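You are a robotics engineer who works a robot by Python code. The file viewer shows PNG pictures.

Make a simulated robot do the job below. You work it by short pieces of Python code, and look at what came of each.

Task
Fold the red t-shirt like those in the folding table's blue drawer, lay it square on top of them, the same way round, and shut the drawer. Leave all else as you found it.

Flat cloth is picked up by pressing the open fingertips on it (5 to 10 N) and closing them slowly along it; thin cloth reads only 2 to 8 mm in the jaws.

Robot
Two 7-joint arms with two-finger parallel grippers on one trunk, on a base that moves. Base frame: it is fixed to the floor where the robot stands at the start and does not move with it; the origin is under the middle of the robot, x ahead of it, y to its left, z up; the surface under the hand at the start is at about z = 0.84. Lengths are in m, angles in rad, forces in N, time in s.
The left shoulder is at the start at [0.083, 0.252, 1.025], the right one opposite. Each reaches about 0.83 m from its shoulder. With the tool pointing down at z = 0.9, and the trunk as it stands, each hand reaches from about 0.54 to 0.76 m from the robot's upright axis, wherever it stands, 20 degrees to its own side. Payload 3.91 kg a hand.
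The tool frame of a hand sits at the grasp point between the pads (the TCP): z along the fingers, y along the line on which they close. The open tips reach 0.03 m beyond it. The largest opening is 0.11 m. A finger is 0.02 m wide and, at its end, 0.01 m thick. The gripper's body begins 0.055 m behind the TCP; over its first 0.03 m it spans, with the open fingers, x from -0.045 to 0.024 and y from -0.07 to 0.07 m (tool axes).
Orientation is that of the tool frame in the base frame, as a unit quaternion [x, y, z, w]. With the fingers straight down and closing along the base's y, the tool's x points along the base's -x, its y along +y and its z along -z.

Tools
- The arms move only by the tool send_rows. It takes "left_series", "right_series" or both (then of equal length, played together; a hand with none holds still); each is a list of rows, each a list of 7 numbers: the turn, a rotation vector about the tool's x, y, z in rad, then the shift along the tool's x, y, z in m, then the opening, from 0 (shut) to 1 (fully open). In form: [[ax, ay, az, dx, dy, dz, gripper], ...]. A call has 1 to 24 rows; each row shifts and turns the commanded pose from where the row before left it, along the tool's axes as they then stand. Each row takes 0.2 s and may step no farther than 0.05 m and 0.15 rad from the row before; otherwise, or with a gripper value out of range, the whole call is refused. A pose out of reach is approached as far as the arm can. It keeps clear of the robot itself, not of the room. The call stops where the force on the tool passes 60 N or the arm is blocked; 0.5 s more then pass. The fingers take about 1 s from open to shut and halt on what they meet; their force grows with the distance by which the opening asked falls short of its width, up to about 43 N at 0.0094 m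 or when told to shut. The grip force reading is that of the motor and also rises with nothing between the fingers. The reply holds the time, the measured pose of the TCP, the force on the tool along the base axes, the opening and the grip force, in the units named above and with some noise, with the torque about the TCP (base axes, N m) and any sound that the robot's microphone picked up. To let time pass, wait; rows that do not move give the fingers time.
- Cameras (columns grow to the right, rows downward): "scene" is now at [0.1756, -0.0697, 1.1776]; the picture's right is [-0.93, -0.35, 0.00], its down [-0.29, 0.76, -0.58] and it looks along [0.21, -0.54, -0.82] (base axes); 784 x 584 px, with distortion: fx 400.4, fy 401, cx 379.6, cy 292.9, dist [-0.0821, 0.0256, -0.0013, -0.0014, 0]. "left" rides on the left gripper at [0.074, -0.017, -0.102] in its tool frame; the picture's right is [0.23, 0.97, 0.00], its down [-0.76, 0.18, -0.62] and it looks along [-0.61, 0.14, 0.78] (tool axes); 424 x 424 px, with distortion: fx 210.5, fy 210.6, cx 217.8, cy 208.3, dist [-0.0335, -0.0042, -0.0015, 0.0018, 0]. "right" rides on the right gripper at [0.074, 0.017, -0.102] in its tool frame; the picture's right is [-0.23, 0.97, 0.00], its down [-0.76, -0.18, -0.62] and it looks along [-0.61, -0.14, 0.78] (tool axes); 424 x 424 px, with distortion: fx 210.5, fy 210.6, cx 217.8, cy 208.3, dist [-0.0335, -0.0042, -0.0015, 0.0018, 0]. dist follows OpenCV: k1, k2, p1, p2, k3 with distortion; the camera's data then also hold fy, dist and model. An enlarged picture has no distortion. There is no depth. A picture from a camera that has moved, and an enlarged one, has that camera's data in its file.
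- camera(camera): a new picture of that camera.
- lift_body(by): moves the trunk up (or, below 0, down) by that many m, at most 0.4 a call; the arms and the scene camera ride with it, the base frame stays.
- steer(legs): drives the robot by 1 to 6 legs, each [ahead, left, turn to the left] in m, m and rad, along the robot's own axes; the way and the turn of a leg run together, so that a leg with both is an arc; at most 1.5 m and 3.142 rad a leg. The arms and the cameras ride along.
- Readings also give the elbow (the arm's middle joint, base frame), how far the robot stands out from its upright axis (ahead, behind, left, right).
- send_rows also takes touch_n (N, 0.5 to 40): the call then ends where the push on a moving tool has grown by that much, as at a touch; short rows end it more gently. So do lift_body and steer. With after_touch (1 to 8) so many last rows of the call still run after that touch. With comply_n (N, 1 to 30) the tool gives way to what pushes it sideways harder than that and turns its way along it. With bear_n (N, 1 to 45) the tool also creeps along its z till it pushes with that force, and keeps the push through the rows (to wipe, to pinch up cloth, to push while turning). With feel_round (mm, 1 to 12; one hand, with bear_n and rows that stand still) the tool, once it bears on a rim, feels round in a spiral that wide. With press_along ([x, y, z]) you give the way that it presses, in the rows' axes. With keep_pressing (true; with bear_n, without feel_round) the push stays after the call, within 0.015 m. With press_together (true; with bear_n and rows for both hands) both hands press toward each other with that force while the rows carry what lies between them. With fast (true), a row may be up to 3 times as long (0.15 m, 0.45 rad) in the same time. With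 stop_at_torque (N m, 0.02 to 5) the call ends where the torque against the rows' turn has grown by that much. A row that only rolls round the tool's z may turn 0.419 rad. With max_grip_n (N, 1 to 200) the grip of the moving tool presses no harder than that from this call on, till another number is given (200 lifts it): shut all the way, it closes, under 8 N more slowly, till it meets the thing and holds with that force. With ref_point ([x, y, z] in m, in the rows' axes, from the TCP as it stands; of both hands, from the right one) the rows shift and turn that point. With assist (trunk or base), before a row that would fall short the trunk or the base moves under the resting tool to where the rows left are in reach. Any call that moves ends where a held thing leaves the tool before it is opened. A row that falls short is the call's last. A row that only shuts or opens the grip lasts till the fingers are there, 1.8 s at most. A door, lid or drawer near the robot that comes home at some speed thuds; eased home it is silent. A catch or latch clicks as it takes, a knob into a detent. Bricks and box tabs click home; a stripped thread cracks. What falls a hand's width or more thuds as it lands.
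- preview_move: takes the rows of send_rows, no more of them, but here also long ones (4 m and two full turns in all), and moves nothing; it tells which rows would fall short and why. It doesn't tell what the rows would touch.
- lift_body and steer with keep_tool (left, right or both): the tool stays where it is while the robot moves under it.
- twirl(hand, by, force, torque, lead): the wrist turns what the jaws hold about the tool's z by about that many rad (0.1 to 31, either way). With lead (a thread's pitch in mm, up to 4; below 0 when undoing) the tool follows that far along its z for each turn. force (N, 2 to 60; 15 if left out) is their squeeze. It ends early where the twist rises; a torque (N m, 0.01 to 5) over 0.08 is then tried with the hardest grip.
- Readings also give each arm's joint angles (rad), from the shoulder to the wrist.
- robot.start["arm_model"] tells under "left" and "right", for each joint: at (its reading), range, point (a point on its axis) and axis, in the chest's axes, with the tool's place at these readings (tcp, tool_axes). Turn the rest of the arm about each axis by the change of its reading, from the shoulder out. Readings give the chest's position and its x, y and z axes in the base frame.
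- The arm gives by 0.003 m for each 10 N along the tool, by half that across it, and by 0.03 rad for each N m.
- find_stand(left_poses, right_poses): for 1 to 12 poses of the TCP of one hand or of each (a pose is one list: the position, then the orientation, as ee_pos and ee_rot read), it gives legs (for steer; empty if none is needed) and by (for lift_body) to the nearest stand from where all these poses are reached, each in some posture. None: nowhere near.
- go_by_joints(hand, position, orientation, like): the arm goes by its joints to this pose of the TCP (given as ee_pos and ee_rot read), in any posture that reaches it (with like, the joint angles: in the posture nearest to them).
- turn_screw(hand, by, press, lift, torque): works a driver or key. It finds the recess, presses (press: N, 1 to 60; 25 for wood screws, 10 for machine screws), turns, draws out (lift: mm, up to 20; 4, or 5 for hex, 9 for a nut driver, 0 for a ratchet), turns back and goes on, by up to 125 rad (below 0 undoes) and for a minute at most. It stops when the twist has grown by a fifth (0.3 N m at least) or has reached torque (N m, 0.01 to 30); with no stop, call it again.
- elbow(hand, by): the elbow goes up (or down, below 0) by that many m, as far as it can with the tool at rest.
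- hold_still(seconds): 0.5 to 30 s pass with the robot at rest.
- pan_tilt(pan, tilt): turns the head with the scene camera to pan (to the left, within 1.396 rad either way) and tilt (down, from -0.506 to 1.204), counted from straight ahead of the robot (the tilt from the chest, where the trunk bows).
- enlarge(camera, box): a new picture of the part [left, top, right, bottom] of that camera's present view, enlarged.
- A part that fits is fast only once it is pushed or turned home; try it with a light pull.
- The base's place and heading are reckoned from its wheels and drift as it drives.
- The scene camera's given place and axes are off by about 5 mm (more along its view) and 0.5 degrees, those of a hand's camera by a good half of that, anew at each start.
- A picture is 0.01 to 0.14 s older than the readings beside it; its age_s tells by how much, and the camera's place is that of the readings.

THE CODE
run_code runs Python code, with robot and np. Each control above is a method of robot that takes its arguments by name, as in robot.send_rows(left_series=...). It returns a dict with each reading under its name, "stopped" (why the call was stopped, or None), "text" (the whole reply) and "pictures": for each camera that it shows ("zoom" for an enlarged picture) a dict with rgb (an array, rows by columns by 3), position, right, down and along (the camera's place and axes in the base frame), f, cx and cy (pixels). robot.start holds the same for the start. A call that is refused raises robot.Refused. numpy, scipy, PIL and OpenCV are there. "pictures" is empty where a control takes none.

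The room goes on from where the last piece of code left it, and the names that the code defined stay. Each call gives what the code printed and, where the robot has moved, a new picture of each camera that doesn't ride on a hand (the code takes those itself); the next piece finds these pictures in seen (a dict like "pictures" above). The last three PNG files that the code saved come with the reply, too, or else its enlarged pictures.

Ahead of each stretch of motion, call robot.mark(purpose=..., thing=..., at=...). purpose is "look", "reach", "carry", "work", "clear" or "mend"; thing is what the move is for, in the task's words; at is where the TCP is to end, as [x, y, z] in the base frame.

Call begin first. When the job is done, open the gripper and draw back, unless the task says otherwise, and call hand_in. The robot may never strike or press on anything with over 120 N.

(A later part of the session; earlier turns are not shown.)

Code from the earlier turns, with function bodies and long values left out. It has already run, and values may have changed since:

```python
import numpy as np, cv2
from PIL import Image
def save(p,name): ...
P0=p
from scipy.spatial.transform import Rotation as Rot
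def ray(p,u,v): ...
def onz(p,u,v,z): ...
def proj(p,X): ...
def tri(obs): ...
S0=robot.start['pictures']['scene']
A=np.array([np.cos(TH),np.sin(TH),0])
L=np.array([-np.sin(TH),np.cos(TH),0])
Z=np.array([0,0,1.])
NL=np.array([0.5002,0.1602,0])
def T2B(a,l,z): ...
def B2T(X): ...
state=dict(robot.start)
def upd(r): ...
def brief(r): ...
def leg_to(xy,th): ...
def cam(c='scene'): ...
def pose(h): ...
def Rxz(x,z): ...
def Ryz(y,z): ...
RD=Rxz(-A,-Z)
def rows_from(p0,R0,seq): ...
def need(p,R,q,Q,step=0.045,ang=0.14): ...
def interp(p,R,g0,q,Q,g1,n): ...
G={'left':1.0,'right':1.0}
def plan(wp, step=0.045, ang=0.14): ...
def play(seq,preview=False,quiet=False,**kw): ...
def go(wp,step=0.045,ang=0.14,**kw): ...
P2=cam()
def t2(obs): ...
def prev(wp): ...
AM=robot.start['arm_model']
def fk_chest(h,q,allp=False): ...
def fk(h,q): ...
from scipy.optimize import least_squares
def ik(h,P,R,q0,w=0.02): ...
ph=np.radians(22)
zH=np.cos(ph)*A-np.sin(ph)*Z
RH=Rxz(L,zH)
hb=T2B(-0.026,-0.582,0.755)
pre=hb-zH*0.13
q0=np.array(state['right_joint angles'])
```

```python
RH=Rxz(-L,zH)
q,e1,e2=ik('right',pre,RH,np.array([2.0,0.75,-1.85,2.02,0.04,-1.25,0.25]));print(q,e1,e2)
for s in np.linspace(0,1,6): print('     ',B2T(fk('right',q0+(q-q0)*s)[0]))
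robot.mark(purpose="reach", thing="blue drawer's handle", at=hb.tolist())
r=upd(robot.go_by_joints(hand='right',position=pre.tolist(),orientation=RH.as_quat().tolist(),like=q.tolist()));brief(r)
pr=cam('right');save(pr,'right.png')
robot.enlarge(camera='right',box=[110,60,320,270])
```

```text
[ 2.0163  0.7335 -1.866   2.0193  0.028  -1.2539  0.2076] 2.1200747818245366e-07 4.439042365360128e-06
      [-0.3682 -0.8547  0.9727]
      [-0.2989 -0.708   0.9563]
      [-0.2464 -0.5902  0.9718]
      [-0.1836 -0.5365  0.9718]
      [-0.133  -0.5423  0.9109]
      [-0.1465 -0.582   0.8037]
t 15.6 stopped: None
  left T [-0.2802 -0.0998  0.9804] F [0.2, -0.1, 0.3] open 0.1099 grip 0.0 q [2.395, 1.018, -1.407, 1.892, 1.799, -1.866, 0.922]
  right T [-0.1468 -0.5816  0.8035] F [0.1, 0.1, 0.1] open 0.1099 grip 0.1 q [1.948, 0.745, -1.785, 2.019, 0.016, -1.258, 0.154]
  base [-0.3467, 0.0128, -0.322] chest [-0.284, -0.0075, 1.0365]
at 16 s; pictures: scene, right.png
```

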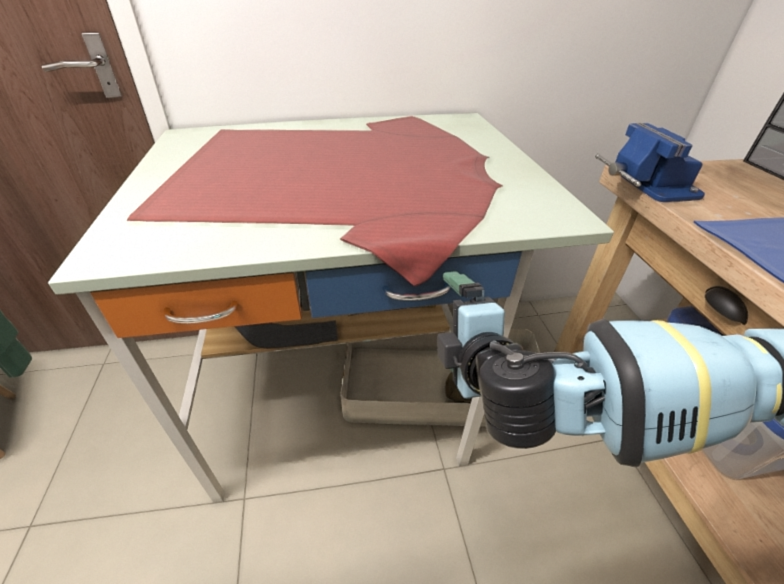

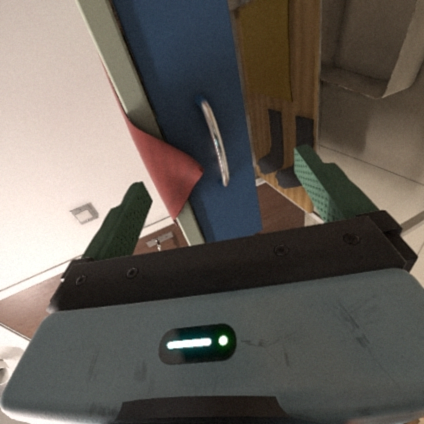

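```python
PR1=pr
print(t2([(PR1,203,102),(P2,448,286),(P0,645,447)]))
print(t2([(PR1,227,185),(P2,387,291),(P0,556,452)]))
print(t2([(PR1,203,173),(P2,415,285),(P0,615,462)]))
zr=robot.enlarge(camera='right',box=[140,70,290,220])['pictures']['zoom']
zs=robot.enlarge(camera='scene',box=[370,250,470,325])['pictures']['zoom']
print({k:(v if k!='rgb' else v.shape) for k,v in zr.items()})
```

```text
(array([-0.0143, -0.6151,  0.763 ]), array([-4.3, -3.1, -1.2,  0.7, -1.3,  2.2]))
(array([-0.0049, -0.5074,  0.7583]), array([-5.3, -4.4, -2.8,  0.6, -0.1,  6.1]))
(array([-0.0363, -0.5503,  0.7899]), array([-4.4, -2.6, -1.3,  1.2, -1. ,  2.6]))
{'position': array([ 0.0598, -0.3848,  0.8258]), 'right': array([-0.2768,  0.3302, -0.9024]), 'down': array([-0.2455,  0.8836,  0.3986]), 'along': array([ 0.929 ,  0.3319, -0.1635]), 'f': 583.6, 'cx': 220.8, 'cy': 390.7, 'age_s': 0.039, 'rgb': (424, 424, 3)}
at 16 s; pictures: 042_zoom.png, 043_zoom.png
```

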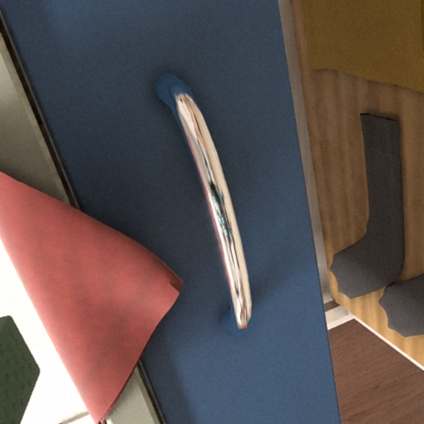

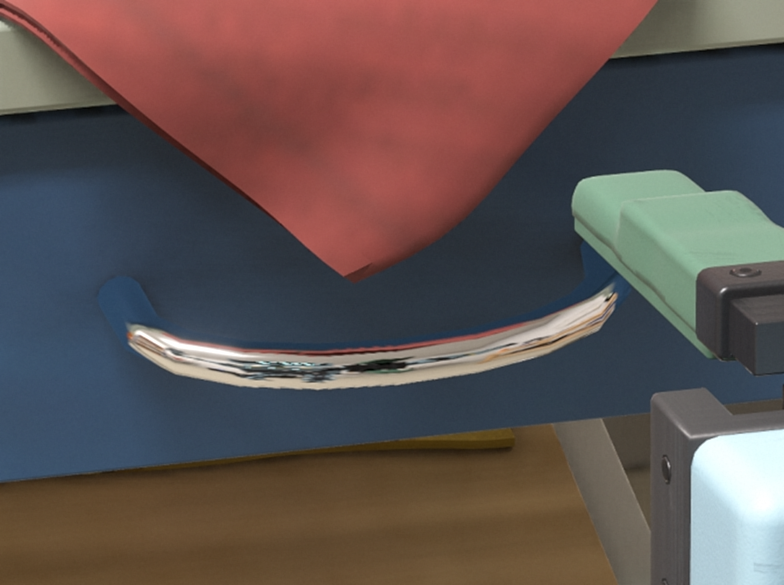

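```python
def ona(p,u,v,a):
    w=ray(p,u,v);o=np.asarray(p['position']);return o+w*(a-B2T(o)[0])/(w@A)
for a in (0.0,0.006,0.012):
    print(a,B2T(ona(zr,168,85,a)),B2T(ona(zr,228,318,a)),B2T(ona(zs,120,295,a)),B2T(ona(zs,605,250,a)))
for a in (-0.02,-0.03,-0.04):
    print(a,B2T(ona(zr,221,205,a)),B2T(ona(zs,380,365,a)))
print(t2([(zr,183,288),(zs,348,279)]))
print(t2([(zr,168,85),(zs,605,250)]),t2([(zr,228,318),(zs,120,295)]),t2([(zr,221,205),(zs,385,364)]))
# where do my finger tips appear
p,R=pose('right')
print(proj(zs,p+R.apply([0,-0.06,0.03])),proj(zs,p+R.apply([0,0.06,0.03])))
```

```text
0.0 [-0.     -0.6126  0.7588] [-0.     -0.5031  0.7593] [-0.     -0.51    0.7627] [-0.     -0.6208  0.7618]
0.006 [ 0.006  -0.6115  0.7572] [ 0.006  -0.4994  0.7577] [ 0.006  -0.511   0.7577] [ 0.006  -0.6231  0.7568]
0.012 [ 0.012  -0.6105  0.7556] [ 0.012  -0.4957  0.7561] [ 0.012  -0.5121  0.7527] [ 0.012  -0.6254  0.7518]
-0.02 [-0.02   -0.5671  0.7552] [-0.02   -0.5648  0.752 ]
-0.03 [-0.03   -0.571   0.7583] [-0.03   -0.5619  0.7609]
-0.04 [-0.04   -0.5748  0.7614] [-0.04   -0.5589  0.7698]
(array([-0.0365, -0.5498,  0.7872]), array([-8.9, -3.8, -9.1, 15.8]))
(array([-0.0059, -0.6163,  0.7633]), array([ -8.8,  -5.4, -10.6,  12.8])) (array([-0.0042, -0.508 ,  0.7629]), array([-5.6, -2.1, -5.5, 12. ])) (array([-0.0207, -0.5663,  0.7543]), array([ 3. ,  1.5,  3.5, -5.7]))
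[[600.0383 226.3532]] [[602.7717 817.765 ]]
at 16 s; pictures: none, as the robot has not moved
```

```python
hb=T2B(-0.025,-0.577,0.757)
gp=hb-zH*0.011
robot.mark(purpose="reach", thing="blue drawer's handle", at=gp.tolist())
p,R=pose('right')
seq=interp(p,R,0.45,gp-zH*0.04,RH,0.3,5)
r=play({'right':seq})
r=go({'right':[(gp,RH,0.3)]},step=0.02,touch_n=6)
robot.enlarge(camera='right',box=[140,70,330,260])
robot.enlarge(camera='scene',box=[370,250,470,325])
```

```text
t 17.0 stopped: None
  left T [-0.2803 -0.1001  0.9804] F [0.1, 0.1, 0.3] open 0.1099 grip 0.0 q [2.395, 1.018, -1.407, 1.892, 1.799, -1.866, 0.922]
  right T [-0.0722 -0.5775  0.776 ] F [0.0, 0.1, 0.1] open 0.0327 grip 0.1 q [1.929, 0.62, -1.777, 1.686, 0.024, -1.045, 0.152]
   right joints allow a turn about the tool's z of [4.538, -3.84]
  base [-0.3467, 0.0128, -0.322] chest [-0.284, -0.0076, 1.0365]
t 19.2 stopped: stopped in row 2 (right hand): the force on the tool changed by as much as was asked; the commanded pose now lies on the row's line, as far along as the tool got
  left T [-0.2805 -0.0999  0.9808] F [0.3, 0.2, 0.2] open 0.1099 grip 0.0 q [2.395, 1.018, -1.407, 1.892, 1.799, -1.866, 0.922]
  right T [-0.0407 -0.577   0.7629] F [-0.9, 0.4, -0.6] open 0.0323 grip 0.1 q [1.902, 0.553, -1.758, 1.524, 0.023, -0.958, 0.145]
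   right joints allow a turn about the tool's z of [4.538, -3.84]
   stopped in row 2 (right hand) the force on the tool changed by as much as was asked; the commanded pose now lies on the row's line, as far along as the tool got
  base [-0.3467, 0.0128, -0.322] chest [-0.2842, -0.0075, 1.0365]
at 19 s; pictures: scene, 046_zoom.png, 047_zoom.png
```

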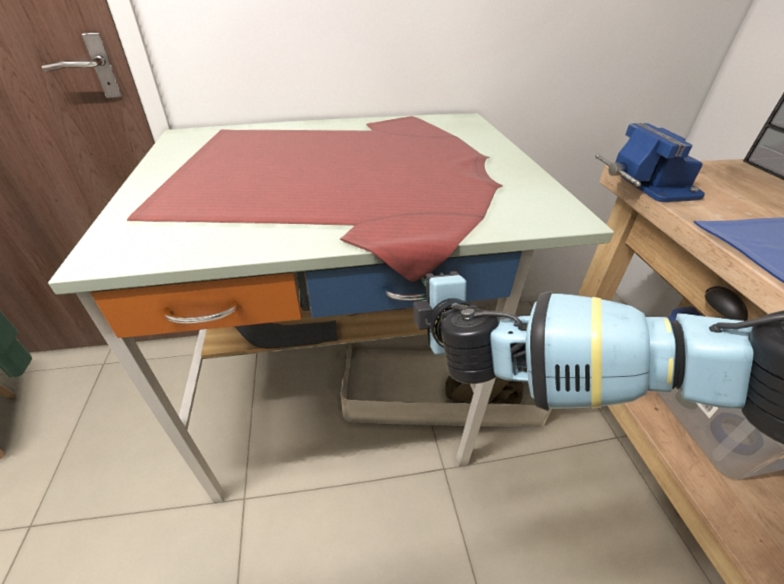

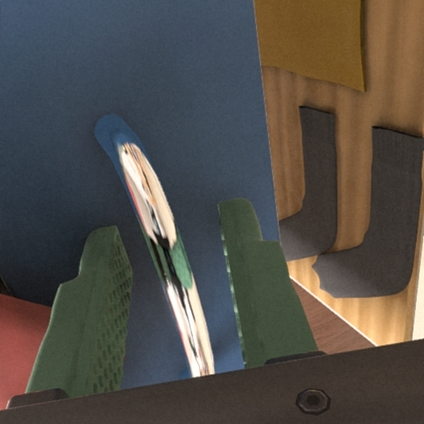

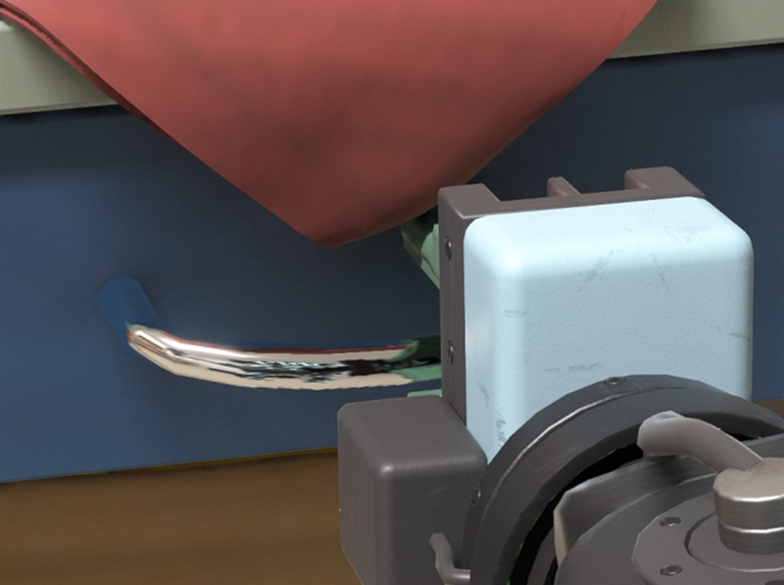

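```python
p,R=pose('right')
robot.mark(purpose="work", thing="blue drawer", at=(p-A*0.29).tolist())
r=play({'right':[(p,R,0.0)]})
if 0.005<r['right_opening']<0.02:
    p,R=pose('right')
    seq=[(p-A*d,R,0.0) for d in (0.008,0.02,0.04,0.065,0.09,0.115,0.14,0.165,0.19,0.21,0.23,0.245,0.255,0.26)]
    r=play({'right':seq},comply_n=8)
    print(r['text'])
```

```text
t 20.1 stopped: None
  left T [-0.2805 -0.1     0.9808] F [0.1, 0.1, -0.2] open 0.1099 grip 0.1 q [2.395, 1.018, -1.407, 1.892, 1.799, -1.866, 0.922]
  right T [-0.0411 -0.5769  0.7628] F [-2.9, 1.5, 0.0] open 0.0106 grip 42.9 q [1.904, 0.553, -1.761, 1.525, 0.023, -0.96, 0.138]
   left_mean force [0.1, 0.03, -0.03]
   right_mean force [-1.34, 0.73, -0.4]
   right joints allow a turn about the tool's z of [4.538, -3.84]
  base [-0.3468, 0.0128, -0.322] chest [-0.2841, -0.0075, 1.0365]
t 23.6 stopped: None
  left T [-0.28   -0.1002  0.9805] F [-0.1, 0.0, 0.2] open 0.1099 grip 0.1 q [2.395, 1.018, -1.407, 1.892, 1.799, -1.866, 0.922]
  right T [-0.2985 -0.5777  0.7646] F [5.5, -4.9, 2.5] open 0.0106 grip 42.7 q [1.632, 0.817, -1.812, 2.398, -0.344, -1.625, 0.131]
   right joints allow a turn about the tool's z of [4.363, -3.84]
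  base [-0.3467, 0.0128, -0.322] chest [-0.2837, -0.0078, 1.0365]
clock: 23.6
left_ee_pos: [0.2029, 0.1523, 0.9805]
left_ee_rot: [0.158, 0.987, 0.001, 0.001]
left_ft_force: [-0.1, 0.0, 0.2]
left_wrist_torque: [0.0, -0.01, -0.01]
left_opening: 0.1099
left_grip_force: 0.1
left_joint angles: [2.395, 1.018, -1.407, 1.892, 1.799, -1.866, 0.922]
left_elbow: [0.0799, 0.419, 1.074]
right_ee_pos: [0.0365, -0.2957, 0.7646]
right_ee_rot: [-0.49, 0.663, -0.464, 0.324]
right_ft_force: [5.5, -4.9, 2.5]
right_wrist_torque: [-0.39, -0.03, 0.29]
right_opening: 0.0106
right_grip_force: 42.7
right_joint angles: [1.632, 0.817, -1.812, 2.398, -0.344, -1.625, 0.131]
right_elbow: [-0.219, -0.53, 0.8908]
right joints allow a turn about the tool's z of: [4.363, -3.84]
trunk travel left (down, up): [-0.285, 0.229]
robot x, y, heading: [-0.3467, 0.0128, -0.322]
stands out: [0.53, 0.32, 0.59, 0.55]
chest position: [-0.2837, -0.0078, 1.0365]
chest axes: [[0.783, -0.2604, -0.5648], [0.3157, 0.9489, 0.0001], [0.5359, -0.1784, 0.8252]]
head pan, tilt: [-0.152, 0.7]
at 24 s; pictures: scene
```

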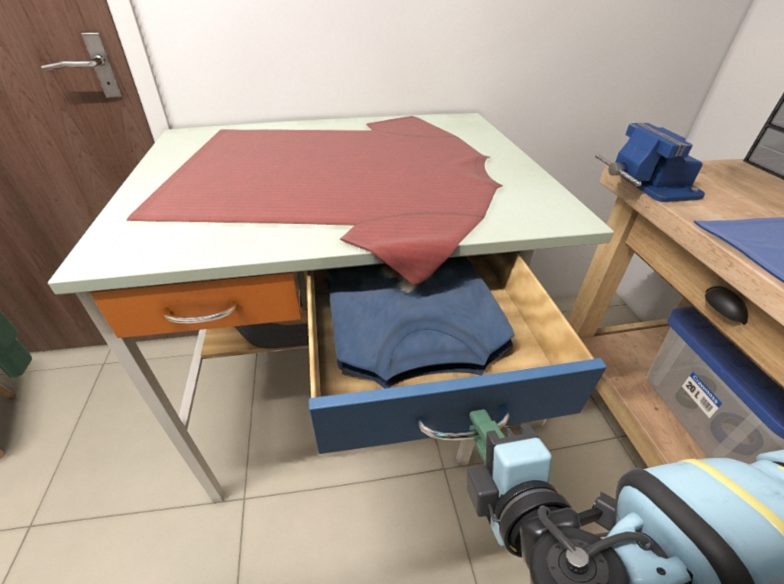

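```python
P3=seen['scene']
z1=robot.enlarge(camera='scene',box=[300,235,540,414])['pictures']['zoom']
z2=robot.enlarge(camera='scene',box=[320,310,440,400])['pictures']['zoom']
z3=robot.enlarge(camera='scene',box=[420,300,540,390])['pictures']['zoom']
```

```text
at 24 s; pictures: 052_zoom.png, 053_zoom.png, 054_zoom.png
```

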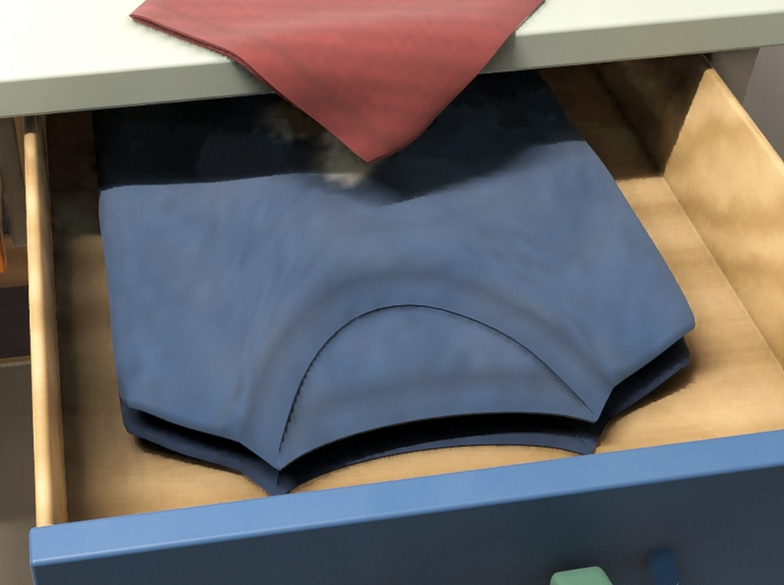

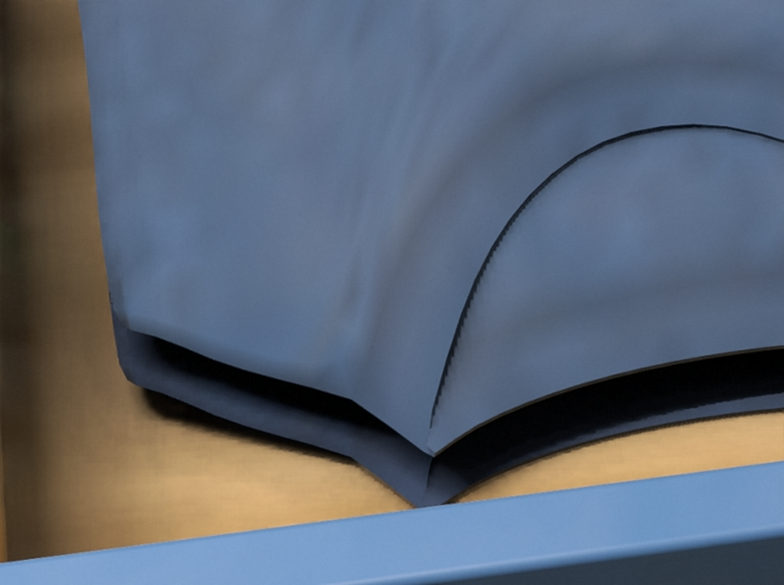

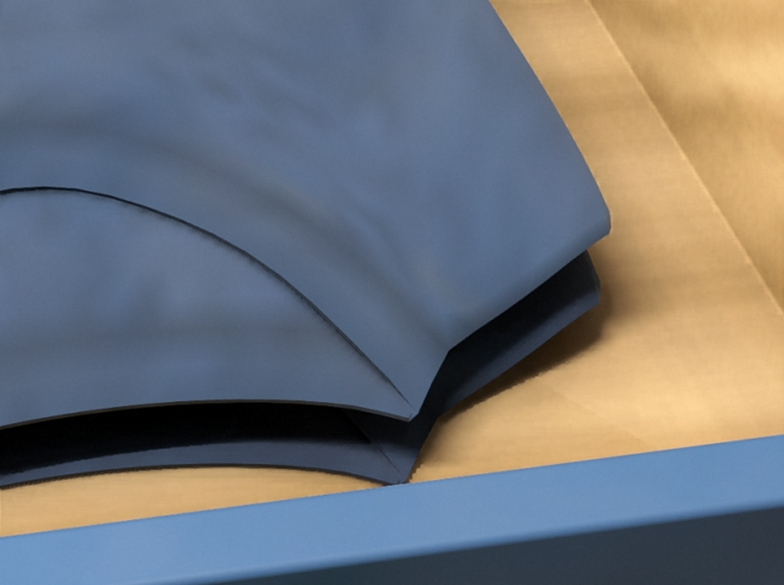

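```python
for z in (0.74,0.75,0.76):
    print(z,[B2T(onz(z1,u,v,z)) for u,v in [(122,400),(279,469),(598,420),(695,322),(410,305),(93,112),(540,72)]])
p,R=pose('right')
robot.mark(purpose="work", thing="blue drawer", at=(p-A*0.12).tolist())
r=upd(robot.steer(legs=[[-0.12,0.0,0.0]],touch_n=18));brief(r)
```

```text
0.74 [array([-0.1263, -0.4167,  0.74  ]), array([-0.1764, -0.482 ,  0.74  ]), array([-0.1719, -0.6305,  0.74  ]), array([-0.1202, -0.6998,  0.74  ]), array([-0.0869, -0.5638,  0.74  ]), array([ 0.0996, -0.4165,  0.74  ]), array([ 0.0981, -0.6932,  0.74  ])]
0.75 [array([-0.1349, -0.4168,  0.75  ]), array([-0.184 , -0.4806,  0.75  ]), array([-0.1796, -0.6259,  0.75  ]), array([-0.129 , -0.6936,  0.75  ]), array([-0.0964, -0.5606,  0.75  ]), array([ 0.086 , -0.4165,  0.75  ]), array([ 0.0845, -0.6872,  0.75  ])]
0.76 [array([-0.1436, -0.4168,  0.76  ]), array([-0.1916, -0.4792,  0.76  ]), array([-0.1872, -0.6212,  0.76  ]), array([-0.1378, -0.6875,  0.76  ]), array([-0.106 , -0.5574,  0.76  ]), array([ 0.0724, -0.4165,  0.76  ]), array([ 0.071 , -0.6812,  0.76  ])]
t 26.6 stopped: None
  left T [-0.402  -0.1004  0.9805] F [0.0, 0.0, 0.0] open 0.1099 grip 0.1 q [2.395, 1.018, -1.407, 1.892, 1.799, -1.866, 0.922]
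  right T [-0.4209 -0.5785  0.7643] F [5.2, -5.4, 2.7] open 0.0106 grip 43.3 q [1.632, 0.819, -1.812, 2.398, -0.346, -1.625, 0.129]
  base [-0.4628, 0.0545, -0.317] chest [-0.3998, 0.0303, 1.0362]
at 27 s; pictures: scene
```

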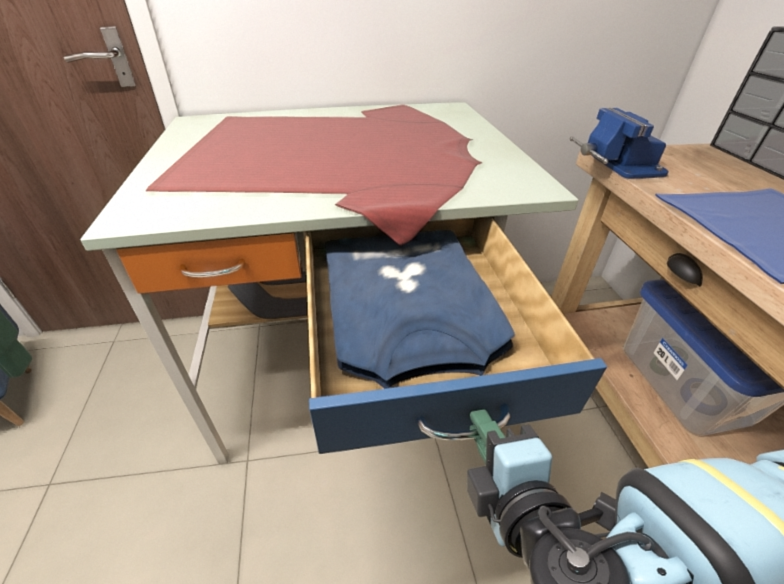

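```python
P4=seen['scene']
z4=robot.enlarge(camera='scene',box=[290,215,550,409])['pictures']['zoom']
z5=robot.enlarge(camera='scene',box=[310,205,490,300])['pictures']['zoom']
z6=robot.enlarge(camera='scene',box=[380,100,510,197])['pictures']['zoom']
```

```text
at 27 s; pictures: 057_zoom.png, 058_zoom.png, 059_zoom.png
```

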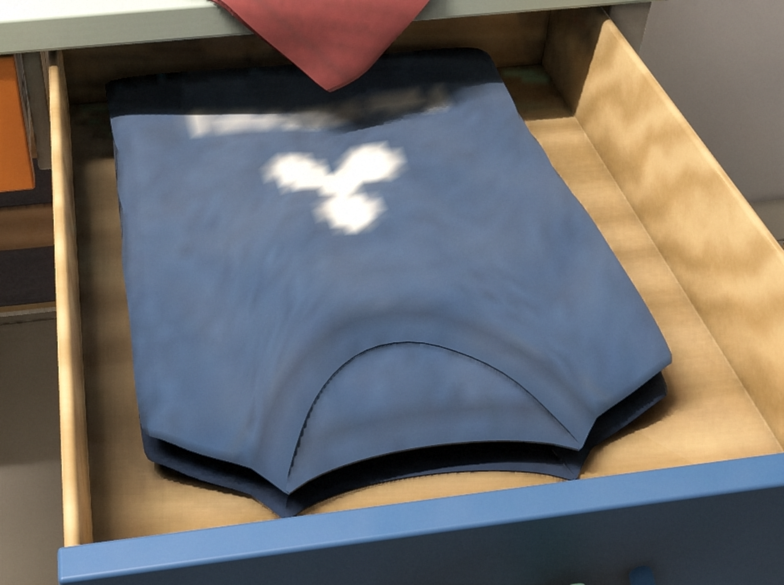

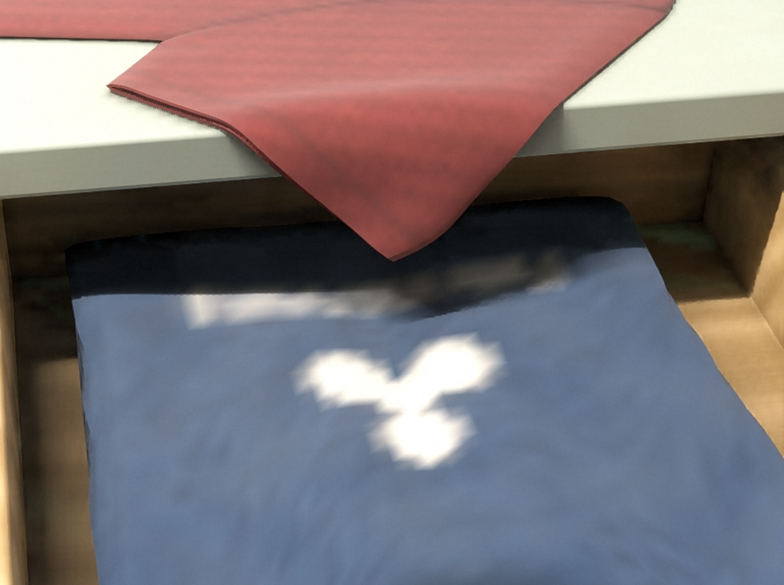

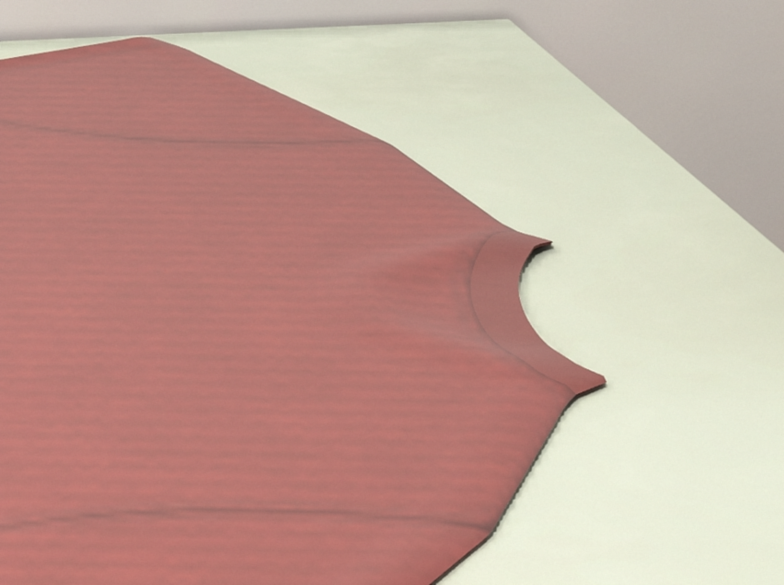

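```python
print('drawer front top corners')
for z in (0.80,0.805,0.81): print(z,[B2T(onz(P4,u,v,z)) for u,v in [(309,399),(601,358),(310,408),(607,367)]])
print('floor: right inner edge, left inner edge, back corner')
for z in (0.71,0.715,0.72,0.725): print(z,[B2T(onz(z4,u,v,z)) for u,v in [(575,117),(780,450),(541,65),(79,110),(92,540)]])
print('side wall tops')
for z in (0.79,0.80): print(z,[B2T(onz(z4,u,v,z)) for u,v in [(604,18),(780,252),(62,70),(80,540)]])
print('stack')
for z in (0.74,0.75,0.76):
    print(z,[B2T(onz(z4,u,v,z))[:2] for u,v in [(143,430),(288,493),(584,449),(672,360),(405,342),(107,82),(487,50),(120,230),(570,190)]])
print('lower shirt')
for z in (0.72,0.73,0.74):
    print(z,[B2T(onz(z4,u,v,z))[:2] for u,v in [(146,457),(288,517),(578,478),(667,396)]])
def topview(p,z=0.842,a0=-0.1,a1=0.75,l0=0.05,l1=-0.97,s=900,grid=True):
    H=int((a1-a0)*s);W=int((l0-l1)*s)
    aa=a1-np.arange(H)/s;ll=l0-np.arange(W)/s
    X=NL+aa[:,None,None]*A+ll[None,:,None]*L+z*Z
    Xc=X.reshape(-1,3)-np.asarray(p['position'])
    x=Xc@np.asarray(p['right']);y=Xc@np.asarray(p['down']);w=Xc@np.asarray(p['along'])
    bad=w<0.02;w=np.where(bad,1,w);x=x/w;y=y/w;r2=x*x+y*y
    d=p.get('dist');
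    if d is not None:
        k=1+d[0]*r2+d[1]*r2**2
        x,y=x*k+2*d[2]*x*y+d[3]*(r2+2*x*x),y*k+d[2]*(r2+2*y*y)+2*d[3]*x*y
    u=p['f']*x+p['cx'];v=p.get('fy',p['f'])*y+p['cy'];u[bad|(r2>3)]=-10
    im=cv2.remap(np.asarray(p['rgb']).astype(np.uint8),u.reshape(H,W).astype(np.float32),v.reshape(H,W).astype(np.float32),cv2.INTER_CUBIC)
    if grid:
        ov=im.copy()
        for a in np.arange(np.ceil(a0*10)/10,a1,0.1):
            yy=int((a1-a)*s);cv2.line(ov,(0,yy),(W,yy),(0,0,255),1);cv2.putText(im,'%.1f'%a,(2,yy-2),0,0.4,(0,0,255),1)
        for l in np.arange(np.floor(l0*10)/10,l1,-0.1):
            xx=int((l0-l)*s);cv2.line(ov,(xx,0),(xx,H),(0,0,255),1);cv2.putText(im,'%.1f'%l,(xx+2,12),0,0.4,(0,0,255),1)
        im=cv2.addWeighted(im,0.7,ov,0.3,0)
    return im
Image.fromarray(topview(P2)).save('top.png')
Image.fromarray(topview(z4,z=0.75,a0=-0.42,a1=0.15,l0=-0.3,l1=-0.85,s=1400)).save('topd.png')
```

```text
drawer front top corners
0.8 [array([-0.3572, -0.3791,  0.8   ]), array([-0.3563, -0.7609,  0.8   ]), array([-0.37  , -0.3799,  0.8   ]), array([-0.3717, -0.7602,  0.8   ])]
0.805 [array([-0.3609, -0.3795,  0.805 ]), array([-0.3599, -0.7566,  0.805 ]), array([-0.3734, -0.3803,  0.805 ]), array([-0.3751, -0.7559,  0.805 ])]
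0.81 [array([-0.3645, -0.38  ,  0.81  ]), array([-0.3635, -0.7523,  0.81  ]), array([-0.3769, -0.3808,  0.81  ]), array([-0.3785, -0.7516,  0.81  ])]
floor: right inner edge, left inner edge, back corner
0.71 [array([ 0.0227, -0.7493,  0.71  ]), array([-0.289 , -0.7473,  0.71  ]), array([ 0.0943, -0.7482,  0.71  ]), array([ 0.088 , -0.3941,  0.71  ]), array([-0.2892, -0.3871,  0.71  ])]
0.715 [array([ 0.0159, -0.7459,  0.715 ]), array([-0.2927, -0.7439,  0.715 ]), array([ 0.0868, -0.7448,  0.715 ]), array([ 0.0804, -0.3943,  0.715 ]), array([-0.2928, -0.3875,  0.715 ])]
0.72 [array([ 0.0091, -0.7425,  0.72  ]), array([-0.2963, -0.7405,  0.72  ]), array([ 0.0792, -0.7414,  0.72  ]), array([ 0.0729, -0.3946,  0.72  ]), array([-0.2964, -0.3878,  0.72  ])]
0.725 [array([ 0.0022, -0.7391,  0.725 ]), array([-0.3   , -0.7371,  0.725 ]), array([ 0.0716, -0.738 ,  0.725 ]), array([ 0.0654, -0.3948,  0.725 ]), array([-0.3001, -0.3881,  0.725 ])]
side wall tops
0.79 [array([ 0.0241, -0.7565,  0.79  ]), array([-0.223 , -0.7575,  0.79  ]), array([ 0.0153, -0.3889,  0.79  ]), array([-0.3468, -0.3874,  0.79  ])]
0.8 [array([ 0.0077, -0.7482,  0.8   ]), array([-0.2334, -0.7492,  0.8   ]), array([-0.0009, -0.3896,  0.8   ]), array([-0.3541, -0.3881,  0.8   ])]
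stack
0.74 [array([-0.2491, -0.4172]), array([-0.2988, -0.4826]), array([-0.2952, -0.6316]), array([-0.2446, -0.6997]), array([-0.2093, -0.5623]), array([ 0.0752, -0.4164]), array([ 0.0749, -0.6954]), array([-0.0903, -0.4155]), array([-0.0951, -0.6974])]
0.75 [array([-0.2577, -0.4172]), array([-0.3064, -0.4812]), array([-0.3029, -0.627 ]), array([-0.2533, -0.6936]), array([-0.2188, -0.5591]), array([ 0.0595, -0.4165]), array([ 0.0592, -0.6894]), array([-0.1024, -0.4155]), array([-0.1071, -0.6913])]
0.76 [array([-0.2663, -0.4173]), array([-0.314 , -0.4798]), array([-0.3105, -0.6223]), array([-0.2621, -0.6874]), array([-0.2283, -0.556 ]), array([ 0.0438, -0.4165]), array([ 0.0435, -0.6833]), array([-0.1145, -0.4156]), array([-0.1191, -0.6852])]
lower shirt
0.72 [array([-0.25  , -0.4173]), array([-0.298 , -0.4829]), array([-0.2973, -0.6313]), array([-0.252 , -0.6983])]
0.73 [array([-0.2582, -0.4173]), array([-0.3052, -0.4816]), array([-0.3046, -0.6268]), array([-0.2603, -0.6924])]
0.74 [array([-0.2665, -0.4174]), array([-0.3125, -0.4802]), array([-0.3119, -0.6224]), array([-0.2685, -0.6865])]
at 27 s; pictures: top.png, topd.png
```

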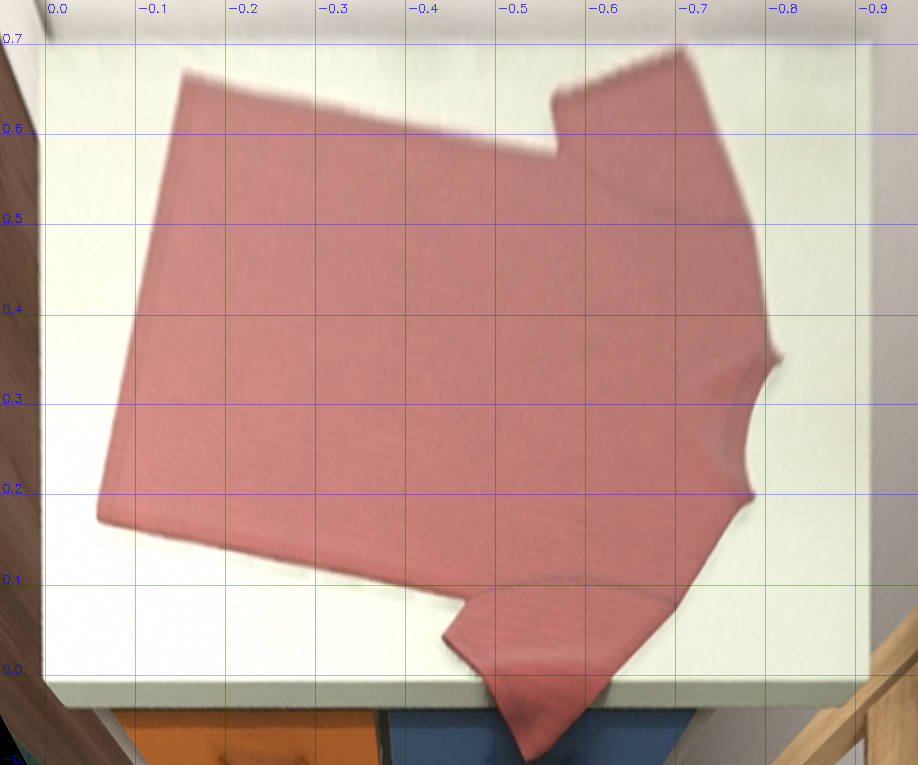

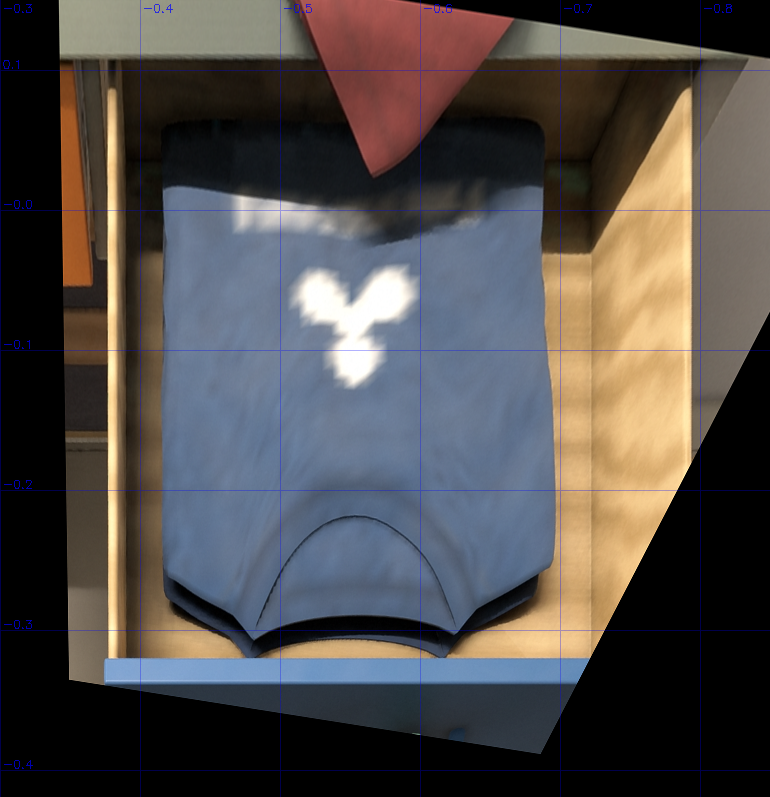

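```python
p,R=pose('right')
robot.mark(purpose="work", thing="blue drawer", at=(p-A*0.07).tolist())
r=upd(robot.steer(legs=[[-0.07,0.0,0.0]],touch_n=10));brief(r)
```

```text
t 29.7 stopped: stopped in leg 1: the force on the tool changed by as much as was asked; the commanded pose now lies on the row's line, as far along as the tool got
  left T [-0.4493 -0.1     0.9805] F [0.2, 0.2, 0.1] open 0.1099 grip 0.1 q [2.395, 1.018, -1.407, 1.892, 1.799, -1.866, 0.922]
  right T [-0.4647 -0.578   0.7641] F [1.0, 0.5, 0.0] open 0.0102 grip 42.7 q [1.635, 0.817, -1.817, 2.386, -0.354, -1.616, 0.115]
   stopped in leg 1 the force on the tool changed by as much as was asked; the commanded pose now lies on the row's line, as far along as the tool got
  base [-0.5071, 0.0689, -0.325] chest [-0.4445, 0.0458, 1.0364]
at 30 s; pictures: scene
```

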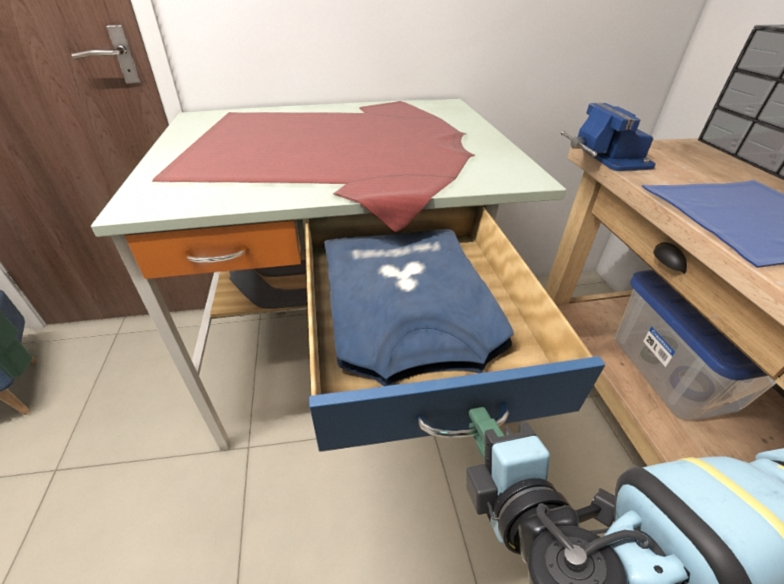

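```python
P5=seen['scene']
z7=robot.enlarge(camera='scene',box=[290,195,580,411])['pictures']['zoom']
H_OPEN=B2T(pose('right')[0]); print(H_OPEN)
for n,(u,v) in dict(nl=(91,226),nr=(565,190)).items(): print(n,B2T(onz(P5,u,v,0.838)))
p,R=pose('right')
robot.mark(purpose="work", thing="blue drawer", at=(p+A*0.215).tolist())
x,y,h=state['robot x, y, heading']
leg=leg_to(np.array([x,y])+A[:2]*0.215,h);print(leg)
r=upd(robot.steer(legs=[leg],touch_n=22));brief(r)
```

```text
[-0.4647 -0.578   0.7641]
nl [-0.0009  0.0062  0.838 ]
nr [-0.0026 -0.917   0.838 ]
[0.2149931200366933, 0.001719981653392058, 0.0]
t 37.5 stopped: None
  left T [-0.2367 -0.0978  0.981 ] F [0.0, 0.1, 0.3] open 0.1099 grip 0.1 q [2.395, 1.018, -1.407, 1.892, 1.799, -1.866, 0.922]
  right T [-0.2518 -0.578   0.7642] F [-4.6, -4.7, 1.4] open 0.0102 grip 43.2 q [1.635, 0.822, -1.819, 2.389, -0.354, -1.618, 0.113]
  base [-0.3038, 0.0029, -0.32] chest [-0.2416, -0.02, 1.0363]
at 38 s; pictures: scene, 062_zoom.png
```

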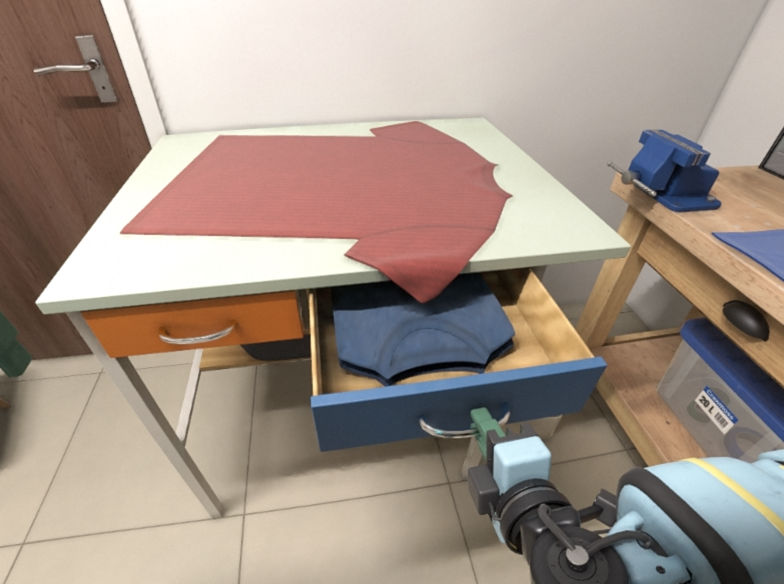

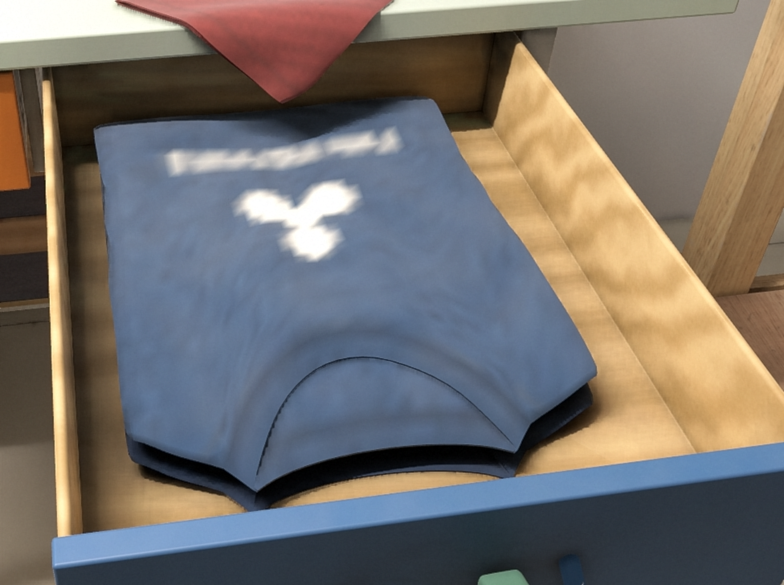

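```python
P6=seen['scene']
def RP(pitch,yaw=0.0,kind='v'):
    # tool pitched down by pitch deg, yawed about Z from A; 'v': jaws close in the vertical plane (x=-L), 'h': jaws close along L (camera on robot side)
    ph=np.radians(pitch);z=np.cos(ph)*A-np.sin(ph)*Z
    R=Rxz(-L,z) if kind=='v' else (Rxz(L,z) if kind=='w' else Ryz(L,z))
    return Rot.from_rotvec(Z*np.radians(yaw))*R
p,R=pose('right')
wp=[(p-zH*0.026,R,0.3),(T2B(-0.275,-0.575,0.84),RP(35),0.3),(T2B(-0.22,-0.555,0.895),RP(35,-5),0.5),(T2B(-0.11,-0.537,0.885),RP(27,-11),0.82)]
print(prev({'right':wp}))
robot.mark(purpose="clear", thing="blue drawer's handle", at=wp[1][0].tolist())
r=play({'right':[(p,R,0.3)]},quiet=True)
robot.mark(purpose="reach", thing="red t-shirt's near sleeve", at=T2B(-0.045,-0.55,0.84).tolist())
r=go({'right':wp},step=0.035)
PR2=cam('right');save(PR2,'right.png')
```

```text
right hand would fall short: row 2, 3 (row 2: joint 4 at its end (1 is at the shoulder); short by 0.053 m and 0.192 rad; another posture of the arm reaches the last pose; with assist the robot looks for a place from which the rows are in reach)
t 39.3 stopped: None
  left T [-0.236  -0.097   0.9803] F [0.0, -0.1, 0.0] open 0.1099 grip 0.1 q [2.395, 1.018, -1.407, 1.892, 1.799, -1.866, 0.922]
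  right T [-0.2747 -0.5777  0.7864] F [0.1, 0.3, -0.3] open 0.0333 grip 0.0 q [1.639, 0.836, -1.775, 2.508, -0.278, -1.705, 0.068]
   right hand out of reach, approached as far as the arm can row 2 (row 2: joint 4 at its end (1 is at the shoulder); short by 0.02 m and 0.07 rad)
   right joints allow a turn about the tool's z of [4.363, -3.84]
  base [-0.3037, 0.0029, -0.32] chest [-0.2409, -0.0196, 1.0364]
at 39 s; pictures: scene, right.png
```

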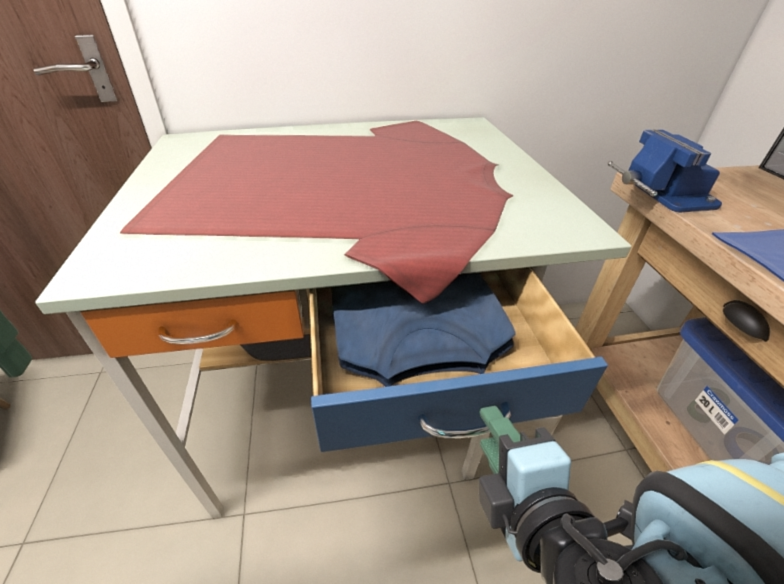

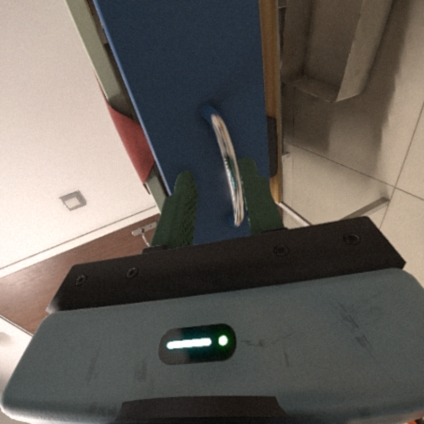

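```python
def check(seq):
    hs=list(seq);n=len(seq[hs[0]]);k=int(np.ceil(n/24))
    idx=list(range(k-1,n,k))
    if idx[-1]!=n-1: idx[-1]=n-1
    t=robot.preview_move(**{h+'_series':rows_from(*pose(h),[seq[h][i] for i in idx]) for h in hs})['text']
    return t
def sgo(wp=None,step=0.045,ang=0.14,seq=None,**kw):
    seq=seq or plan(wp,step,ang);t=check(seq)
    if 'every row is in reach' not in t:
        print('NOT RUN:',t);raise RuntimeError('preview')
    return play(seq,**kw)
G['right']=0.3
wp=[(T2B(-0.272,-0.572,0.81),RP(42),0.3),(T2B(-0.262,-0.565,0.855),RP(50,-3),0.3),(T2B(-0.21,-0.555,0.89),RP(42,-6),0.5),(T2B(-0.11,-0.537,0.885),RP(27,-11),0.82)]
robot.mark(purpose="reach", thing="red t-shirt's near sleeve", at=T2B(-0.045,-0.55,0.84).tolist())
r=sgo({'right':wp},step=0.04)
PR2=cam('right');save(PR2,'right.png')
```

```text
NOT RUN: right hand would fall short: row 1, 2, 3, 4, 5 (row 1: joint 4 at its end (1 is at the shoulder); short by 0.008 m and 0.105 rad; another posture of the arm reaches the last pose; with assist the robot looks for a place from which the rows are in reach)
Traceback (most recent call last):
  File "code24", line 15, in <module>
    r=sgo({'right':wp},step=0.04)
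  File "code24", line 10, in sgo
    print('NOT RUN:',t);raise RuntimeError('preview')
                        ^^^^^^^^^^^^^^^^^^^^^^^^^^^^^
RuntimeError: preview
at 39 s; pictures: scene
```

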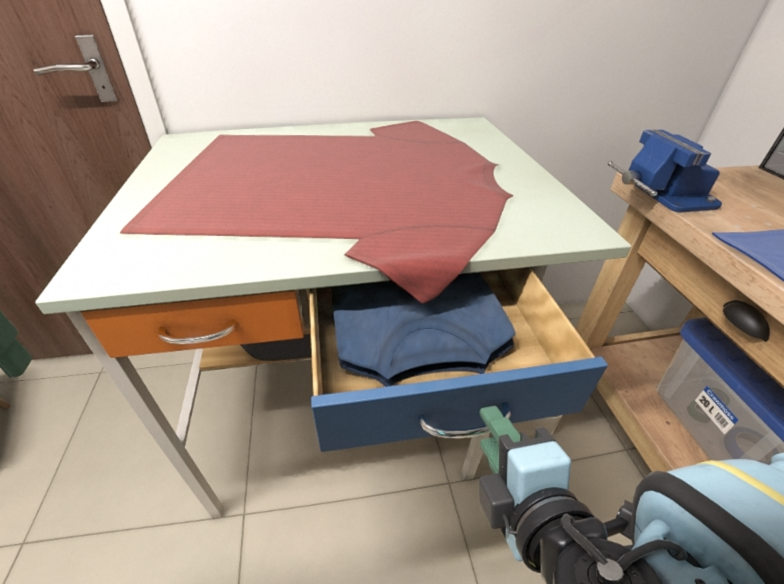

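```python
def ikpath(h,seq,show=True):
    q=np.array(state[h+'_joint angles']);out=[]
    for P,Q,_ in seq:
        q,e1,e2=ik(h,P,Q,q);out.append(q)
        if show: print('   ',B2T(P),q.round(2),round(e1,4),round(e2,3))
    return out
print(B2T(fk('right',state['right_joint angles'])[2][[1,5]]), np.degrees(np.arcsin(-pose('right')[1].apply([0,0,1])[2])))
wp=[(T2B(-0.268,-0.56,0.795),RP(38,-8),0.3),(T2B(-0.255,-0.54,0.845),RP(52,-14),0.3),(T2B(-0.20,-0.535,0.885),RP(46,-14),0.5),(T2B(-0.11,-0.537,0.885),RP(27,-11),0.82)]
s=plan({'right':wp},0.04);ikpath('right',s['right']);print(check(s))
```

```text
[[-0.6322 -0.6539  1.0251]
 [-0.4491 -0.5758  0.8619]] 23.292993224384954
    [-0.2725 -0.5718  0.7893] [ 1.66  0.78 -1.71  2.49 -0.12 -1.77  0.08] 0.003 0.006
    [-0.2702 -0.5659  0.7921] [ 1.67  0.74 -1.63  2.49  0.04 -1.82  0.09] 0.0 0.0
    [-0.268 -0.56   0.795] [ 1.67  0.7  -1.56  2.47  0.19 -1.87  0.11] 0.0 0.0
    [-0.2615 -0.55    0.82  ] [ 1.72  0.64 -1.41  2.43  0.44 -1.95  0.11] 0.0 0.0
    [-0.255 -0.54   0.845] [ 1.82  0.58 -1.34  2.36  0.71 -1.99  0.17] 0.0 0.0
    [-0.2275 -0.5375  0.865 ] [ 1.87  0.57 -1.33  2.29  0.7  -1.96  0.11] 0.0 0.0
    [-0.2   -0.535  0.885] [ 1.92  0.55 -1.32  2.22  0.68 -1.93  0.06] 0.0 0.0
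    [-0.17   -0.5357  0.885 ] [ 1.94  0.56 -1.38  2.16  0.54 -1.85  0.02] 0.0 0.0
    [-0.14   -0.5363  0.885 ] [ 1.94  0.56 -1.44  2.1   0.41 -1.75 -0.  ] 0.0 0.0
    [-0.11  -0.537  0.885] [ 1.95  0.56 -1.49  2.03  0.28 -1.66 -0.01] 0.0 0.0
every row is in reach
at 39 s; pictures: scene
```

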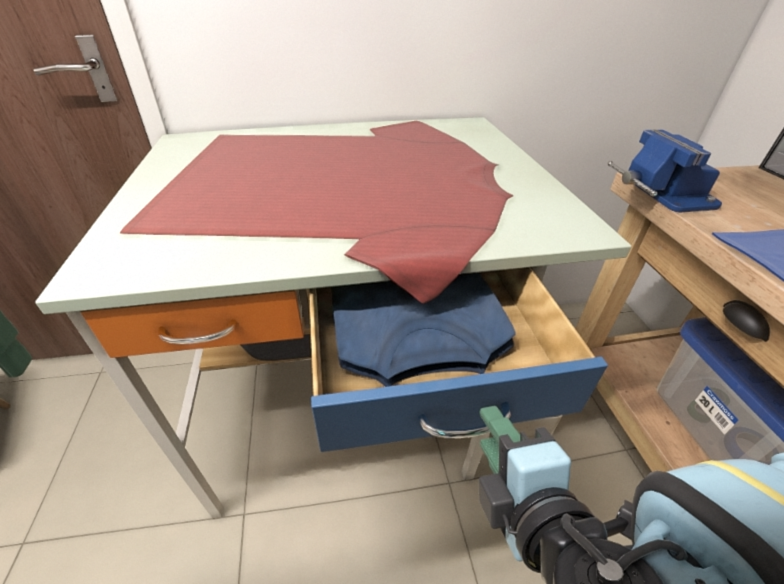

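```python
robot.mark(purpose="reach", thing="red t-shirt's near sleeve", at=T2B(-0.045,-0.55,0.84).tolist())
r=play(s)
PR2=cam('right');save(PR2,'right.png')
```

```text
t 41.8 stopped: None
  left T [-0.2362 -0.0972  0.9805] F [-0.1, 0.1, -0.2] open 0.1099 grip 0.2 q [2.395, 1.018, -1.405, 1.892, 1.799, -1.868, 0.922]
  right T [-0.1098 -0.5369  0.886 ] F [0.1, 0.3, 0.0] open 0.0901 grip 0.2 q [2.068, 0.562, -1.618, 2.026, 0.358, -1.623, 0.084]
   right joints allow a turn about the tool's z of [4.189, -3.84]
  base [-0.3037, 0.0029, -0.32] chest [-0.241, -0.0197, 1.0361]
at 42 s; pictures: scene, right.png
```

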